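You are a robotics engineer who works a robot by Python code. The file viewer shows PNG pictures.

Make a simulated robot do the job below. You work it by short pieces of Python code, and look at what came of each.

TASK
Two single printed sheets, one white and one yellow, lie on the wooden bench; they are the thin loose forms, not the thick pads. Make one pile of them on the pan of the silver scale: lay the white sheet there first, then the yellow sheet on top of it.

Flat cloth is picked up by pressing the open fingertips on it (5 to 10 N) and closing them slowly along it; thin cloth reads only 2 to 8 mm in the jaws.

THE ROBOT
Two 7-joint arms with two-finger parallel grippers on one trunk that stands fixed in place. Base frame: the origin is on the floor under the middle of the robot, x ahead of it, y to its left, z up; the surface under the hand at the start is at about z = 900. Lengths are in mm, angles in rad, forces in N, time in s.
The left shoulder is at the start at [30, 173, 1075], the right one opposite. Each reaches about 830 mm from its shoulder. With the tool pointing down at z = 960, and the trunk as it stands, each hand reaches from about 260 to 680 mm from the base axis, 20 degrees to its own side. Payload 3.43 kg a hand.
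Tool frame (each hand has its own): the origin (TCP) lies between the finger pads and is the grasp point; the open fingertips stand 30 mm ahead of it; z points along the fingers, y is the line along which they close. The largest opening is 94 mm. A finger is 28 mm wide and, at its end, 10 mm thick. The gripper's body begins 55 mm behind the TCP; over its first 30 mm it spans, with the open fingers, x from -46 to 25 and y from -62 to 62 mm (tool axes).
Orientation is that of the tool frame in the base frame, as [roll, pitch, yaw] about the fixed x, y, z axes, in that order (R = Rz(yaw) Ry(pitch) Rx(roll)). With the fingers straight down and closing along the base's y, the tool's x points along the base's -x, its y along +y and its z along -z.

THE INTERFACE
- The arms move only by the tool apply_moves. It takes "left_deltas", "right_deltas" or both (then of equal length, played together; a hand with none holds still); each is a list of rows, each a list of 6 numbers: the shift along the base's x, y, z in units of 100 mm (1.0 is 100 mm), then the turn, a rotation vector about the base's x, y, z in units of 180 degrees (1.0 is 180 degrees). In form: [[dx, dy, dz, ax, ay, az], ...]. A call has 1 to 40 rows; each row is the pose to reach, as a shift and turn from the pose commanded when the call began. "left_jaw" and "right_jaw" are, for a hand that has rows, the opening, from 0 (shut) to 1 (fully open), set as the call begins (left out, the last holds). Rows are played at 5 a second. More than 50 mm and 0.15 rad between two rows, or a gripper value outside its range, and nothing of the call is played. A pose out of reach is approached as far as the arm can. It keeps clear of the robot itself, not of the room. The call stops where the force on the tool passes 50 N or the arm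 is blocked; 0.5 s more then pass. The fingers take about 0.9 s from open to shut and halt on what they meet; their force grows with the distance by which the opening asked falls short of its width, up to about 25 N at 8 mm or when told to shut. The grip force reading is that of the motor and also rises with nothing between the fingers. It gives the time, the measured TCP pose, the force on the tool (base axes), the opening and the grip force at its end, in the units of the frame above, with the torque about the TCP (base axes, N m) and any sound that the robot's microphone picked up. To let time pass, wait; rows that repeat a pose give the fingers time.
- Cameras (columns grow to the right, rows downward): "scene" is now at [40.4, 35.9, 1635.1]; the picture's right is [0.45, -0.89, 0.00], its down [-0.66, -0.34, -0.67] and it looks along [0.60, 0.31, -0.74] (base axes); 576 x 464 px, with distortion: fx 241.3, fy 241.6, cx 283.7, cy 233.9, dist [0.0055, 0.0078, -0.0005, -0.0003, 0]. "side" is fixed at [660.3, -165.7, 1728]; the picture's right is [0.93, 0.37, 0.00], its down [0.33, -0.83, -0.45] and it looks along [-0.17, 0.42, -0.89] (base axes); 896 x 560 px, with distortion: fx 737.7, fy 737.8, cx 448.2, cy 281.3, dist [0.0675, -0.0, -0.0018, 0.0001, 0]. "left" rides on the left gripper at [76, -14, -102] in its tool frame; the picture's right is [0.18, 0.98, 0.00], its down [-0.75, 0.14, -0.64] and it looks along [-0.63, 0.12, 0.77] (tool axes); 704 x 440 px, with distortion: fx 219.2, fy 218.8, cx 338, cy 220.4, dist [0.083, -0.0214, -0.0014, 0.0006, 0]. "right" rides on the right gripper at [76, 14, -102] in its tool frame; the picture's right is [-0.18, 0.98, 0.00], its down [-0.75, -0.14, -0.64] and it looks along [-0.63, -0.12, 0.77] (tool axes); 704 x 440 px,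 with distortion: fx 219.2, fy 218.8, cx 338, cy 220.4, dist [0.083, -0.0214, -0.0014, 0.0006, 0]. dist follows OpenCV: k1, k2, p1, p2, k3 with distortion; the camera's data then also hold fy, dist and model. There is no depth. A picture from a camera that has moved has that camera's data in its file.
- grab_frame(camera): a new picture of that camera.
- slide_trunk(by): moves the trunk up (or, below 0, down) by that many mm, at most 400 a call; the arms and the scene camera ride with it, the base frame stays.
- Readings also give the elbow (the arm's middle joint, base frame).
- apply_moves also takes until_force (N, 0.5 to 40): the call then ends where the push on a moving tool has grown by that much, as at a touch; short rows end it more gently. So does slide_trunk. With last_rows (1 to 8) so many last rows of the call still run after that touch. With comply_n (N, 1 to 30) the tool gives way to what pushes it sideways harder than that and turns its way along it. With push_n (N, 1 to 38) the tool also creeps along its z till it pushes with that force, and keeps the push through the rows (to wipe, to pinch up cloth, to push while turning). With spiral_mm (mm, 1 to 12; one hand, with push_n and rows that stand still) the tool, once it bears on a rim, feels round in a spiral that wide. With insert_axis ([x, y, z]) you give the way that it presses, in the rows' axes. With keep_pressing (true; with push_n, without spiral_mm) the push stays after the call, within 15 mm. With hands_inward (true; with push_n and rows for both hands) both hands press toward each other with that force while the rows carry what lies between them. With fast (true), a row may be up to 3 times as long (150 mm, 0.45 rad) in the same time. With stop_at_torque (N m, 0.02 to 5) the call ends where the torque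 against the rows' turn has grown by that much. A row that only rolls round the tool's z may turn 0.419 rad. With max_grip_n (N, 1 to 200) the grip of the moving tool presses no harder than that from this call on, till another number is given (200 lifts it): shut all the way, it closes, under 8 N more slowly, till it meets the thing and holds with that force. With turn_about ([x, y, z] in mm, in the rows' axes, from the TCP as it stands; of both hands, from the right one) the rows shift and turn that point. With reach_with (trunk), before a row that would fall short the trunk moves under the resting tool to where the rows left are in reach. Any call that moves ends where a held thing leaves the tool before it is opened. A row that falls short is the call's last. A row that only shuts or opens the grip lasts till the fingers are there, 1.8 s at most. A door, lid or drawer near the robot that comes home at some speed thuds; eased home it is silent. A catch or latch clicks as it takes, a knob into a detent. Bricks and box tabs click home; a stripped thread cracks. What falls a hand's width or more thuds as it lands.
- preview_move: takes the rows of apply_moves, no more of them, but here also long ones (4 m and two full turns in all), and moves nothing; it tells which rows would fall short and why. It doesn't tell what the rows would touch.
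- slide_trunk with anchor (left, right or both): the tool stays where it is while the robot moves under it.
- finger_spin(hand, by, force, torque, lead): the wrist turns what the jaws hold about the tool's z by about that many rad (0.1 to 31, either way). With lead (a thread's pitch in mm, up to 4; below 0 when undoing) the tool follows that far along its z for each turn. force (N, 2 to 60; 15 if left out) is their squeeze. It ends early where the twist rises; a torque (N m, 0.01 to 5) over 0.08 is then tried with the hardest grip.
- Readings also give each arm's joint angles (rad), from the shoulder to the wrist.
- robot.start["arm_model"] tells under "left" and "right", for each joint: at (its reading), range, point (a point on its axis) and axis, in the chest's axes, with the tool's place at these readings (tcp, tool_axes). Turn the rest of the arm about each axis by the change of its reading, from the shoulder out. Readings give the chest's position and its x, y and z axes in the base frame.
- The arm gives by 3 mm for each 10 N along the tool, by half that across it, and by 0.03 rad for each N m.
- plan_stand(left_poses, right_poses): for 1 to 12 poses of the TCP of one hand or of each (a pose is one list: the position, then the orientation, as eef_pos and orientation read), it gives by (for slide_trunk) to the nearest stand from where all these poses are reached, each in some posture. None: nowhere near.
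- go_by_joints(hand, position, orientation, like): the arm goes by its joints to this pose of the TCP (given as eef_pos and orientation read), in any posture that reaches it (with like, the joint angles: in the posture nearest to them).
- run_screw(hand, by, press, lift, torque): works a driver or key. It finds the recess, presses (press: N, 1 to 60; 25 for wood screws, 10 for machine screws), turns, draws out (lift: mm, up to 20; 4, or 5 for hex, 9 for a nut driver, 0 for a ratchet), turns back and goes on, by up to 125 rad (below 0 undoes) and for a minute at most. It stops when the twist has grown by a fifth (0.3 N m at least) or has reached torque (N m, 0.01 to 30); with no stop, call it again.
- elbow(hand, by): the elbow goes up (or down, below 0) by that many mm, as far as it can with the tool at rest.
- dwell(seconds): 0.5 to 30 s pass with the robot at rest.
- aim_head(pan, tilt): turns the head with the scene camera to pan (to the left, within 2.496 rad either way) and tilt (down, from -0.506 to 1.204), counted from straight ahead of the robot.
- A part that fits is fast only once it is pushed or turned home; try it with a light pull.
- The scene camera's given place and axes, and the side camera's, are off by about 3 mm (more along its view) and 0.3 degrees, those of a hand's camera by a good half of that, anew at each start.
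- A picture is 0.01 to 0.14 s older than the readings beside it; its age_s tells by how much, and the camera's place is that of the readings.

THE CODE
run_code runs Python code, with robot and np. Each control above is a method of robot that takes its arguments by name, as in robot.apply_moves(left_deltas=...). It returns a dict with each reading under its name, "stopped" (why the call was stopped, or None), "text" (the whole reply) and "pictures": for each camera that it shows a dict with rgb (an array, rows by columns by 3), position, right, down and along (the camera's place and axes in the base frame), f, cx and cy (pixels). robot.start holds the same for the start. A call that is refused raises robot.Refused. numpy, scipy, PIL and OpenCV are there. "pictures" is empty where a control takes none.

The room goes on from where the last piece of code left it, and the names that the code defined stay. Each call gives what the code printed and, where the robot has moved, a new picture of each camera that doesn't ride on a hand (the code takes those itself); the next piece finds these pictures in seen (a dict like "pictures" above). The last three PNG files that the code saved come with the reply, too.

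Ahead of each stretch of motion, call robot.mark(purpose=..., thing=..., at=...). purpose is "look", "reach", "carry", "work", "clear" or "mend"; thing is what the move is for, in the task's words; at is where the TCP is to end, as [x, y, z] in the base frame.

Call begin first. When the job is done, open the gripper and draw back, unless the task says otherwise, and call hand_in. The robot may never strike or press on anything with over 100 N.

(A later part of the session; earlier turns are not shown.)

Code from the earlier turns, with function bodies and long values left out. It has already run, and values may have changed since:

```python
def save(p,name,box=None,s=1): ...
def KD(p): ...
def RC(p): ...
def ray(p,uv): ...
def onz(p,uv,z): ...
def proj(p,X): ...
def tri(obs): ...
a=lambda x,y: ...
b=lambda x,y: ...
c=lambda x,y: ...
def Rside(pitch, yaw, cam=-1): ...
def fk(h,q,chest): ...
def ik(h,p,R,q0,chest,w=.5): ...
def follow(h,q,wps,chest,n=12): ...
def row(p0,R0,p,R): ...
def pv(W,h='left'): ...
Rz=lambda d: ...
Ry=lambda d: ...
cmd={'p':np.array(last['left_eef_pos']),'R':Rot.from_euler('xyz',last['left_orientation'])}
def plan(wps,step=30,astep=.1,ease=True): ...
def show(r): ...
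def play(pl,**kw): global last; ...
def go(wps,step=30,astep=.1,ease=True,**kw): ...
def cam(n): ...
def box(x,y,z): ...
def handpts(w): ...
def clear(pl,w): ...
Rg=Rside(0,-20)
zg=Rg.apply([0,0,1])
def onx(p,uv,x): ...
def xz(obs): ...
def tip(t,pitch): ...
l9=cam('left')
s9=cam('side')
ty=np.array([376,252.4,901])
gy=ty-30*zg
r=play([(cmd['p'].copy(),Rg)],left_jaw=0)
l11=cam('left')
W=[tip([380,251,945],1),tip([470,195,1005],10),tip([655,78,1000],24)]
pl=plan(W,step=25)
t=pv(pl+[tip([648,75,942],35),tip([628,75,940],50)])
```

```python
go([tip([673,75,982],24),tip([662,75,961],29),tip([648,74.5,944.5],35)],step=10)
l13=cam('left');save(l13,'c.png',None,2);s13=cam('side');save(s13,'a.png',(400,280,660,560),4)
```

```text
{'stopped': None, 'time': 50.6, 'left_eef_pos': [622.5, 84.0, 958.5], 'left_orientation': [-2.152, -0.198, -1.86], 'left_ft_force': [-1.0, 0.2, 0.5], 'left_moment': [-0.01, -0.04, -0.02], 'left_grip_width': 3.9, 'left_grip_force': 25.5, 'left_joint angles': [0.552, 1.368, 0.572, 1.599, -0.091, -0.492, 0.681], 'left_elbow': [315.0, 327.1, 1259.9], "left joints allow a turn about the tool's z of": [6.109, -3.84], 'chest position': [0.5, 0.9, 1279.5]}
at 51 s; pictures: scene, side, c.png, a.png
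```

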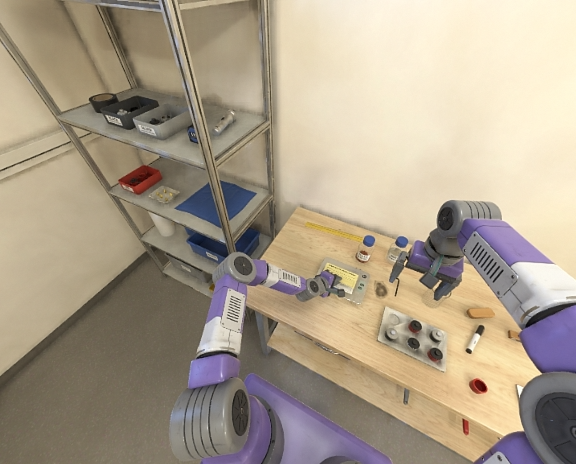

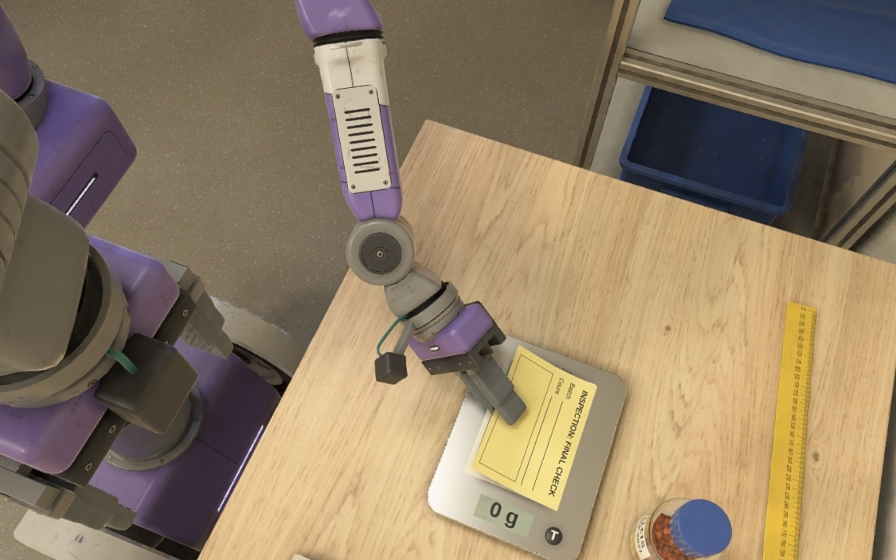

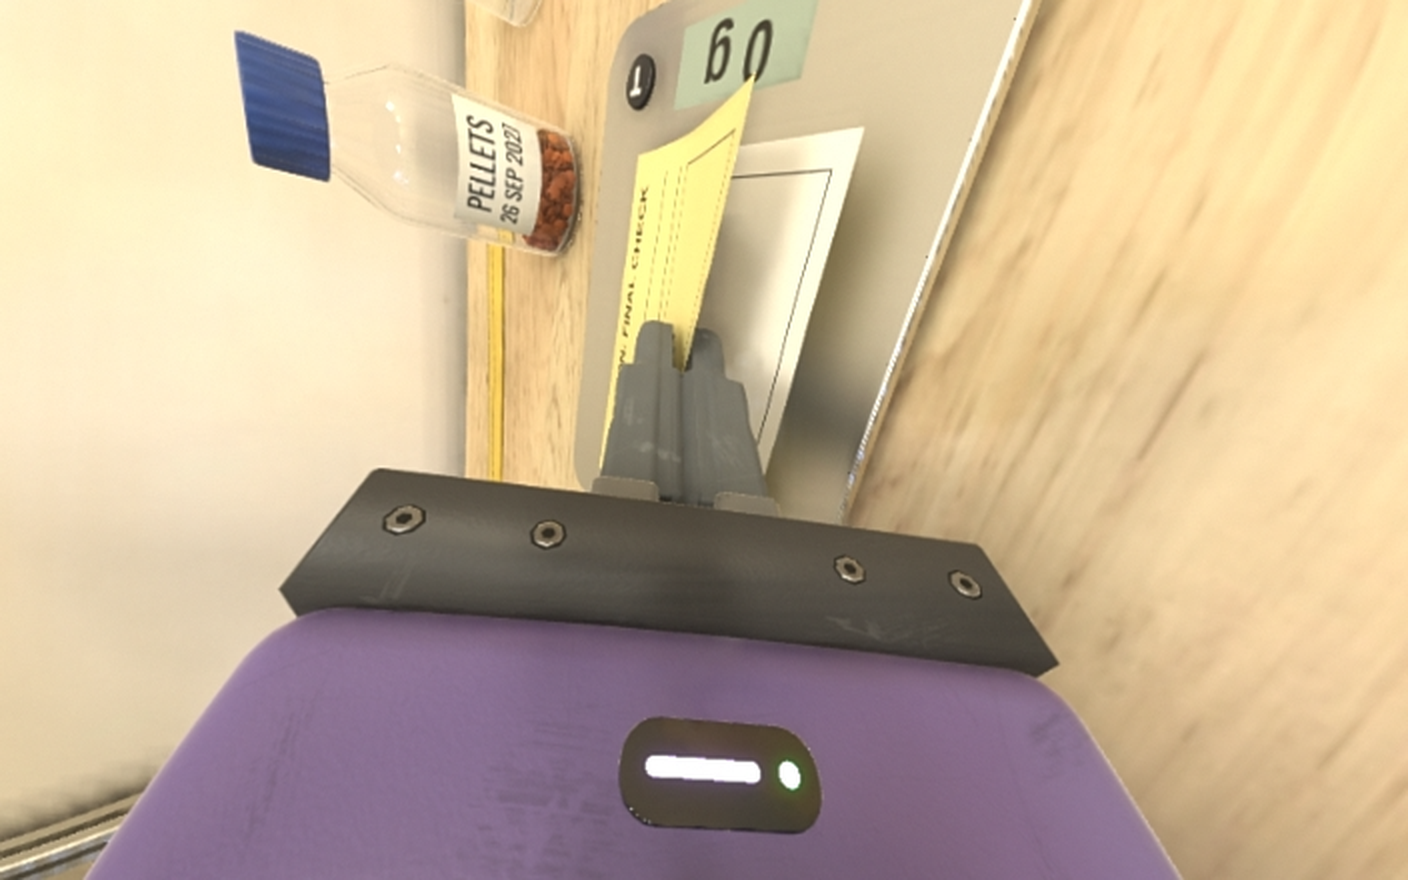

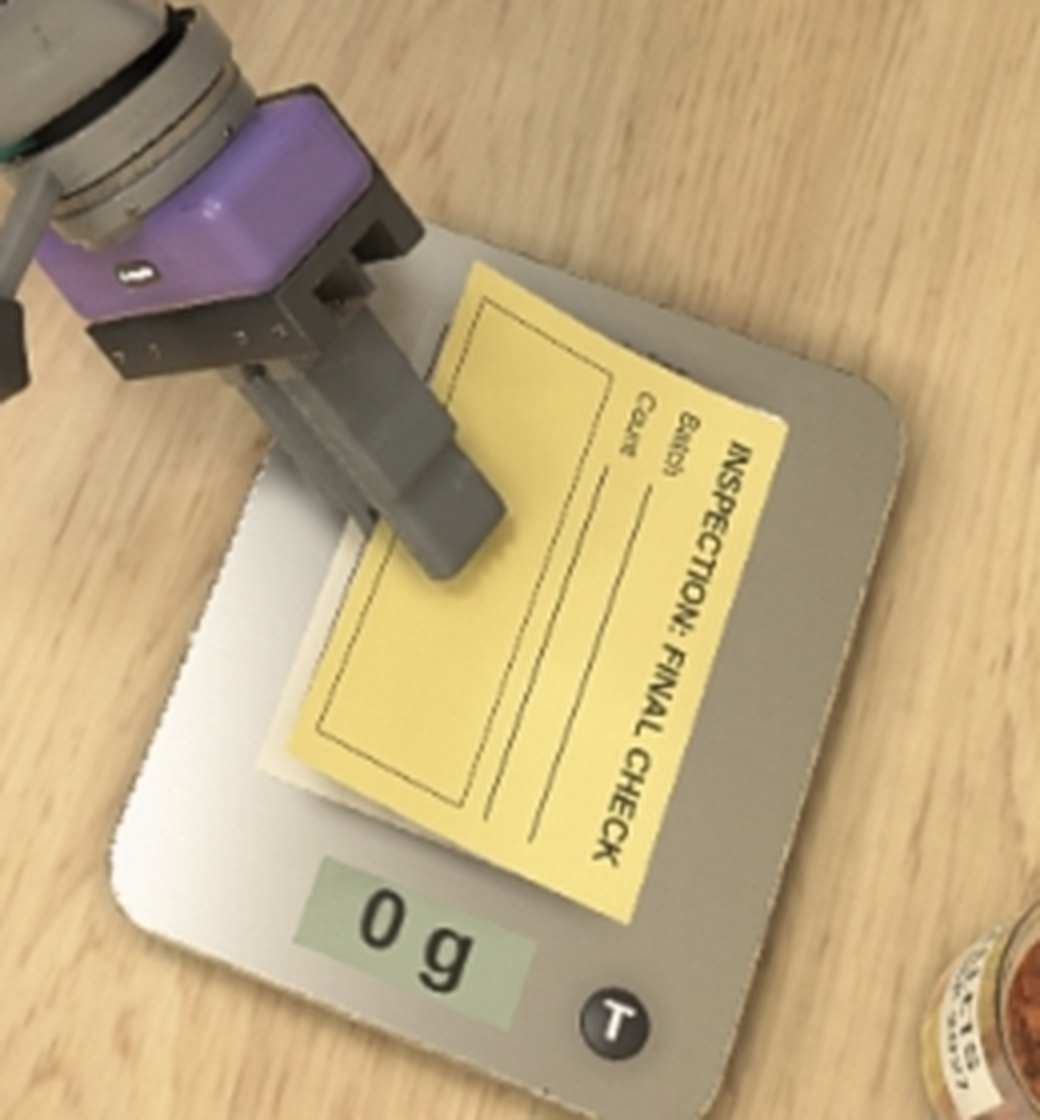

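```python
robot.mark(purpose='clear',thing='yellow sheet',at=[490,150,1080])
pl=[(cmd['p'].copy(),cmd['R'])]*3+plan([tip([645,74.5,943],45),tip([628,74.5,941.5],50),tip([604,75.5,947],48)],step=12,astep=.1)
play(pl,left_jaw=.18)
l14=cam('left');save(l14,'c.png',None,2);s14=cam('side');save(s14,'a.png',(400,280,660,560),4)
```

```text
{'stopped': None, 'time': 53.5, 'left_eef_pos': [583.9, 87.0, 966.7], 'left_orientation': [-2.376, -0.256, -1.808], 'left_ft_force': [-0.1, 0.0, -0.4], 'left_moment': [0.02, 0.0, 0.0], 'left_grip_width': 16.9, 'left_grip_force': 0.1, 'left_joint angles': [0.429, 1.187, 0.428, 1.726, 0.208, -0.375, 0.703], 'left_elbow': [318.6, 316.2, 1326.4], "left joints allow a turn about the tool's z of": [6.283, -3.84], 'chest position': [0.5, 1.0, 1279.5]}
at 53 s; pictures: scene, side, c.png, a.png
```

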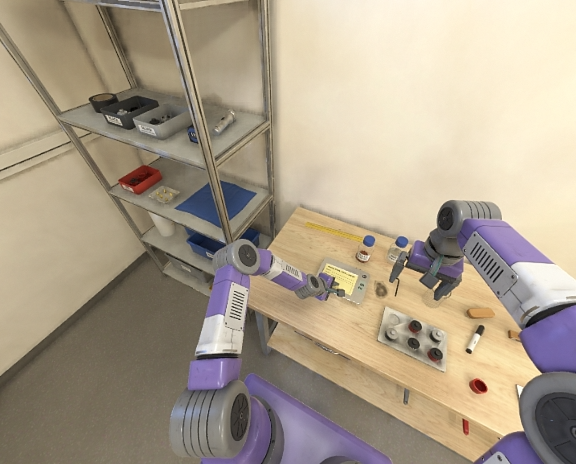

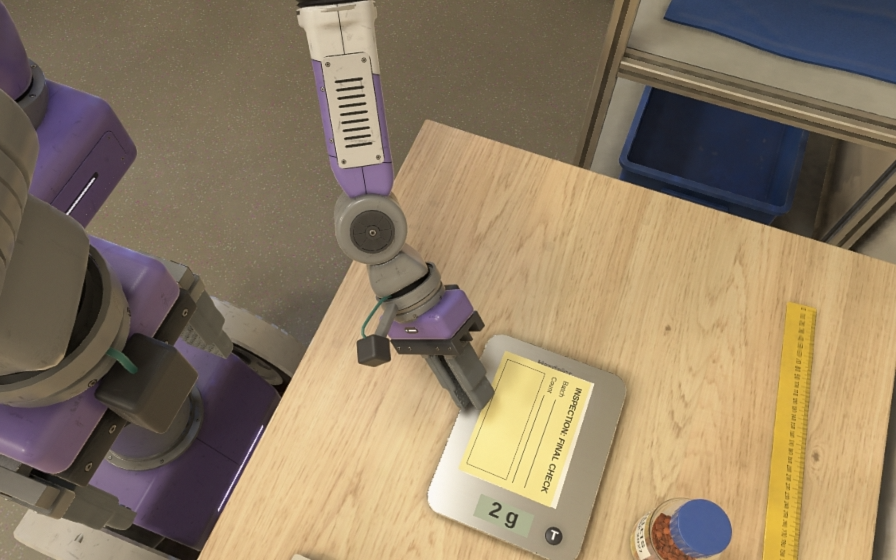

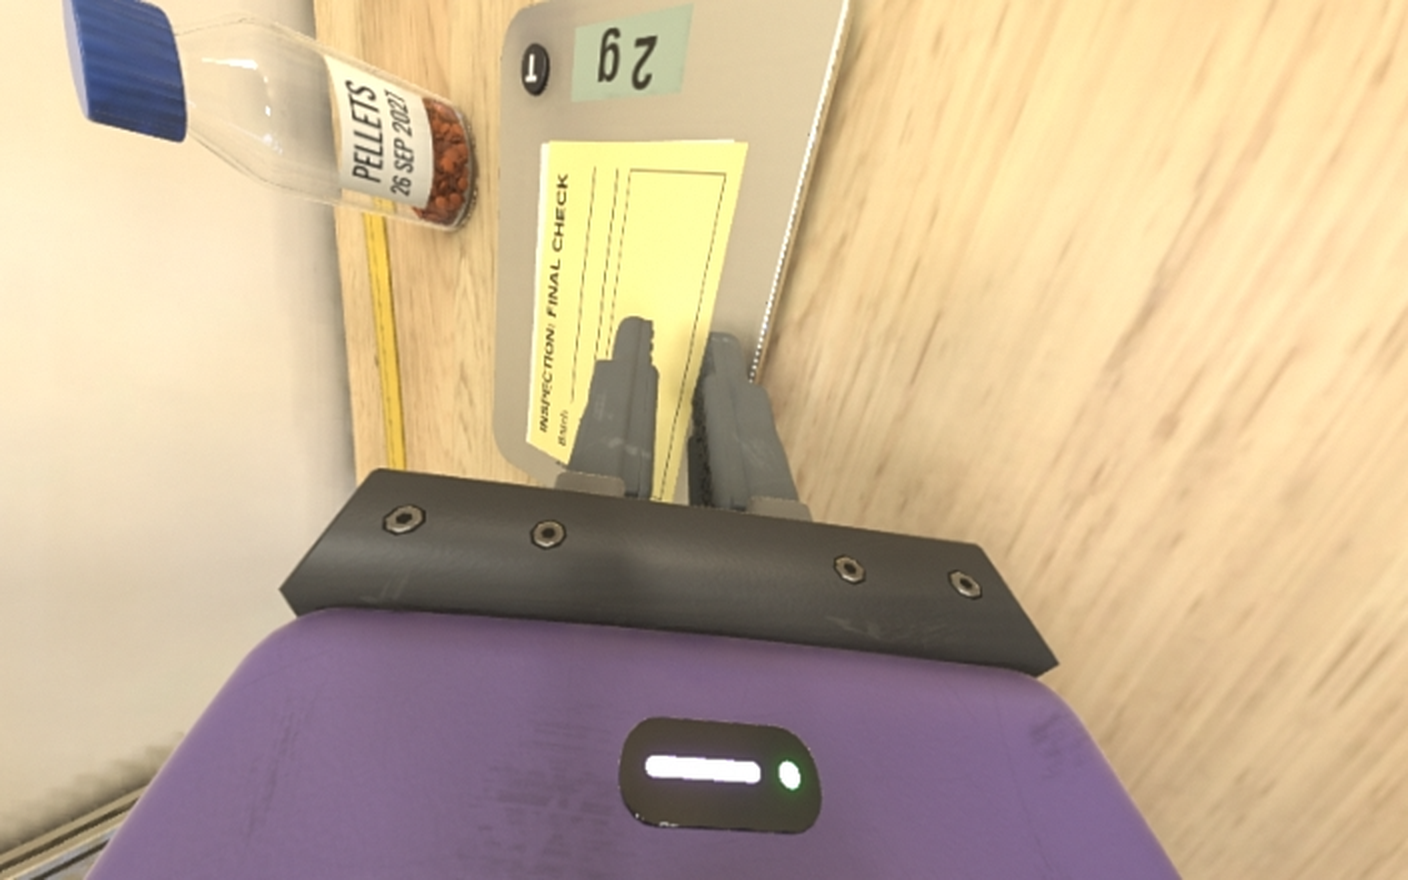

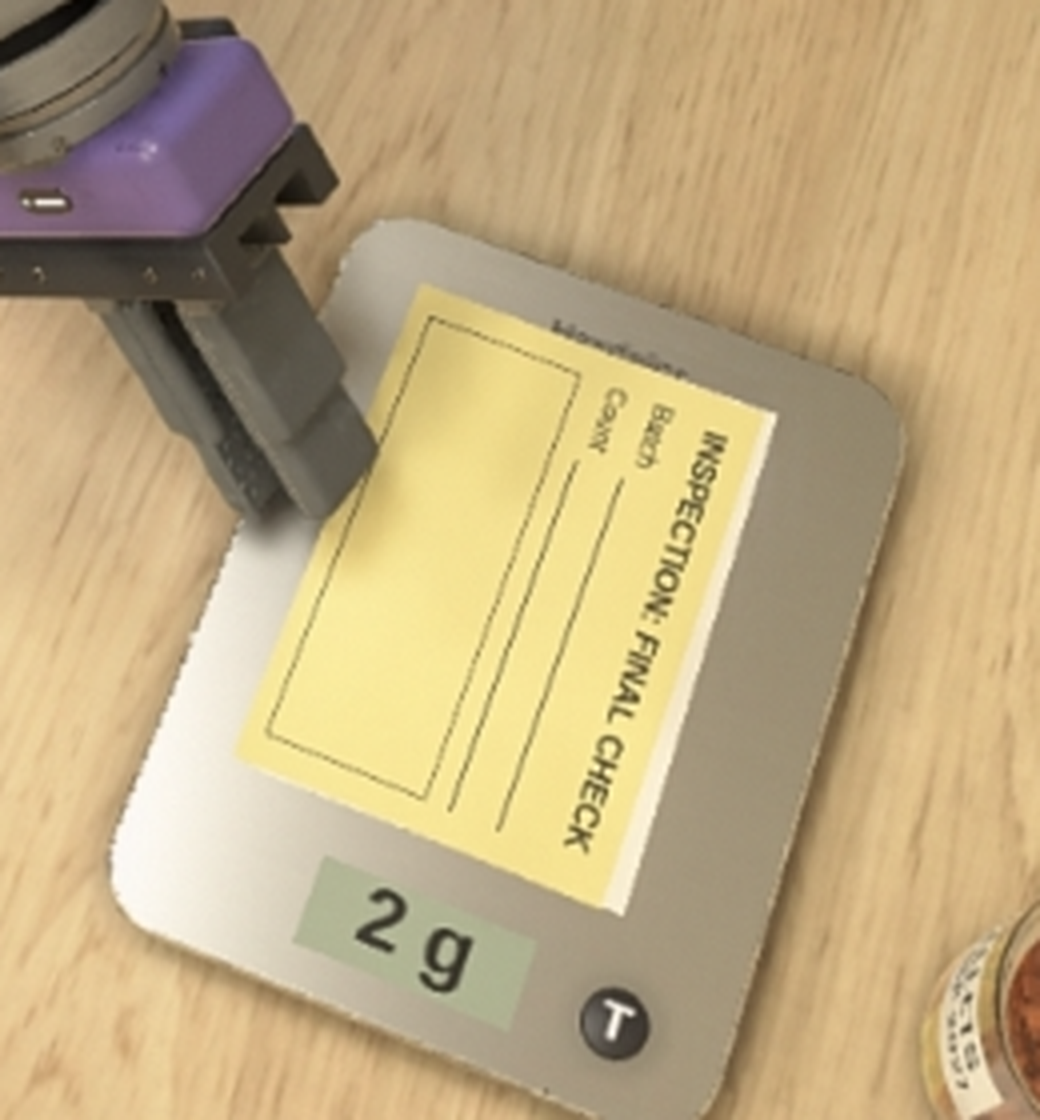

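```python
pl=plan([([565,96,1015],cmd['R']),([490,150,1080],Ry(55)*Rg)],step=26,ease=False)
t=pv(pl);print(t)
if 'every row' in t: play(pl,left_jaw=1)
s15=cam('side');save(s15,'a.png',(400,280,660,560),4);save(cam('left'),'c.png',None,2)
e=lambda x,y:(400+(x+.5)/4-.5,280+(y+.5)/4-.5)
print([onz(s15,e(*u),919) for u in((421,283),(768,410),(604,908),(236,757),(777,413),(622,915))])
```

```text
every row is in reach
{'stopped': None, 'time': 55.4, 'left_eef_pos': [488.7, 149.7, 1079.0], 'left_orientation': [-2.503, -0.282, -1.778], 'left_ft_force': [-0.3, -0.4, -0.3], 'left_moment': [0.02, -0.01, -0.03], 'left_grip_width': 93.7, 'left_grip_force': 0.0, 'left_joint angles': [0.531, 0.67, 0.428, 2.164, 0.339, -0.202, 0.744], 'left_elbow': [231.8, 346.1, 1462.1], "left joints allow a turn about the tool's z of": [6.283, -4.014], 'chest position': [0.5, 0.7, 1279.4]}
[array([604.21, 152.83, 919.  ]), array([709.42, 153.28, 919.  ]), array([708.79,   4.64, 919.  ]), array([604.13,   4.87, 919.  ]), array([712.06, 153.38, 919.  ]), array([713.74,   4.74, 919.  ])]
at 55 s; pictures: scene, side, a.png, c.png
```

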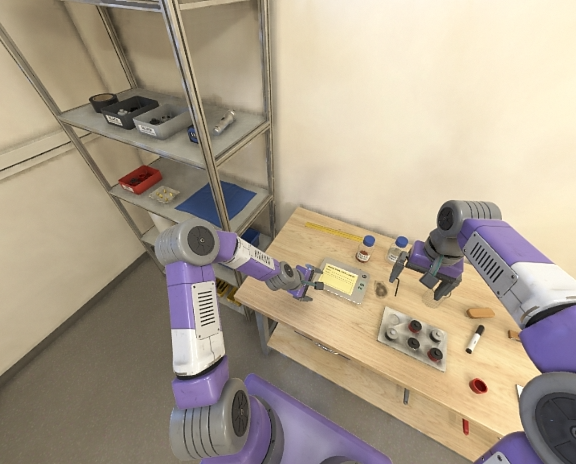

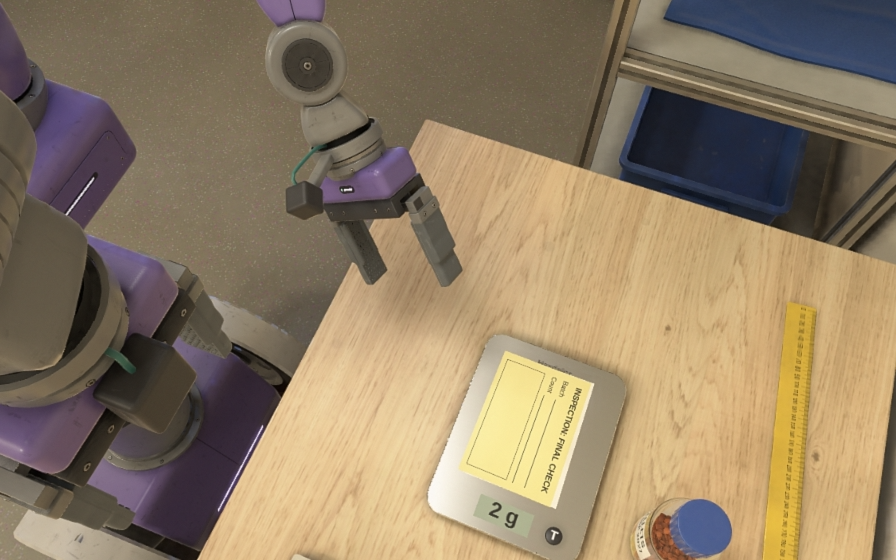

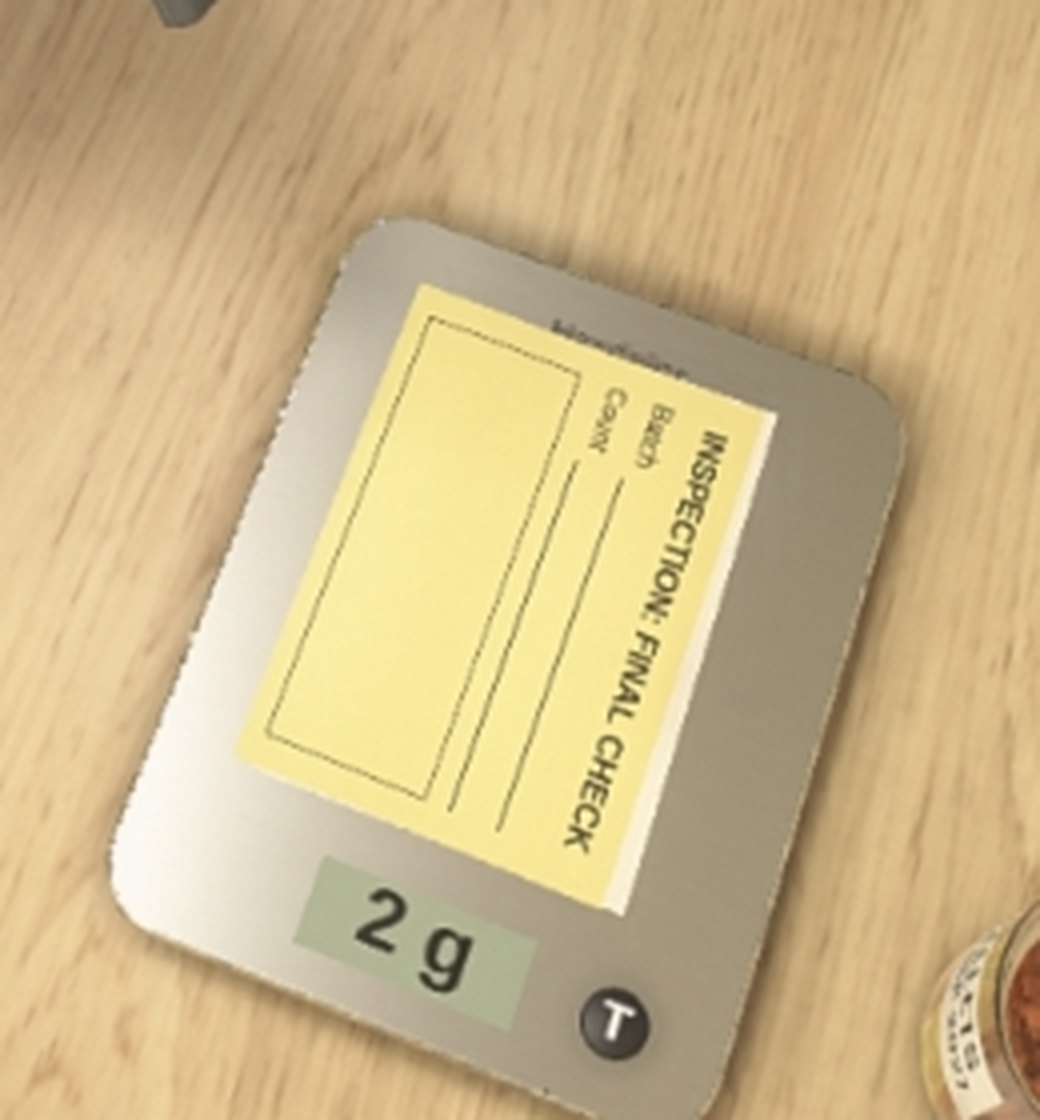

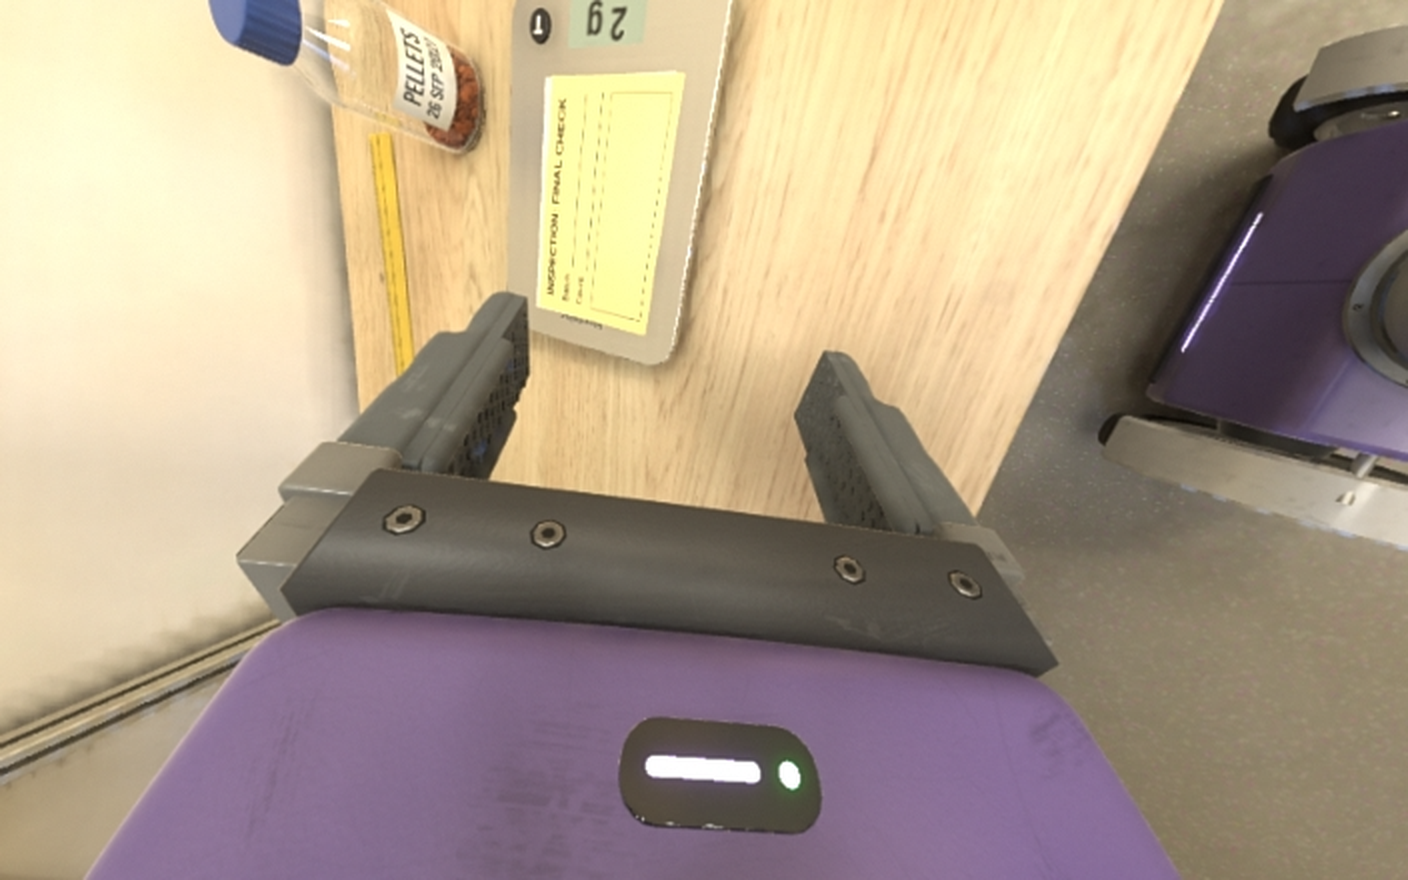

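Request:
hand_in()

```text
Handed in.
```

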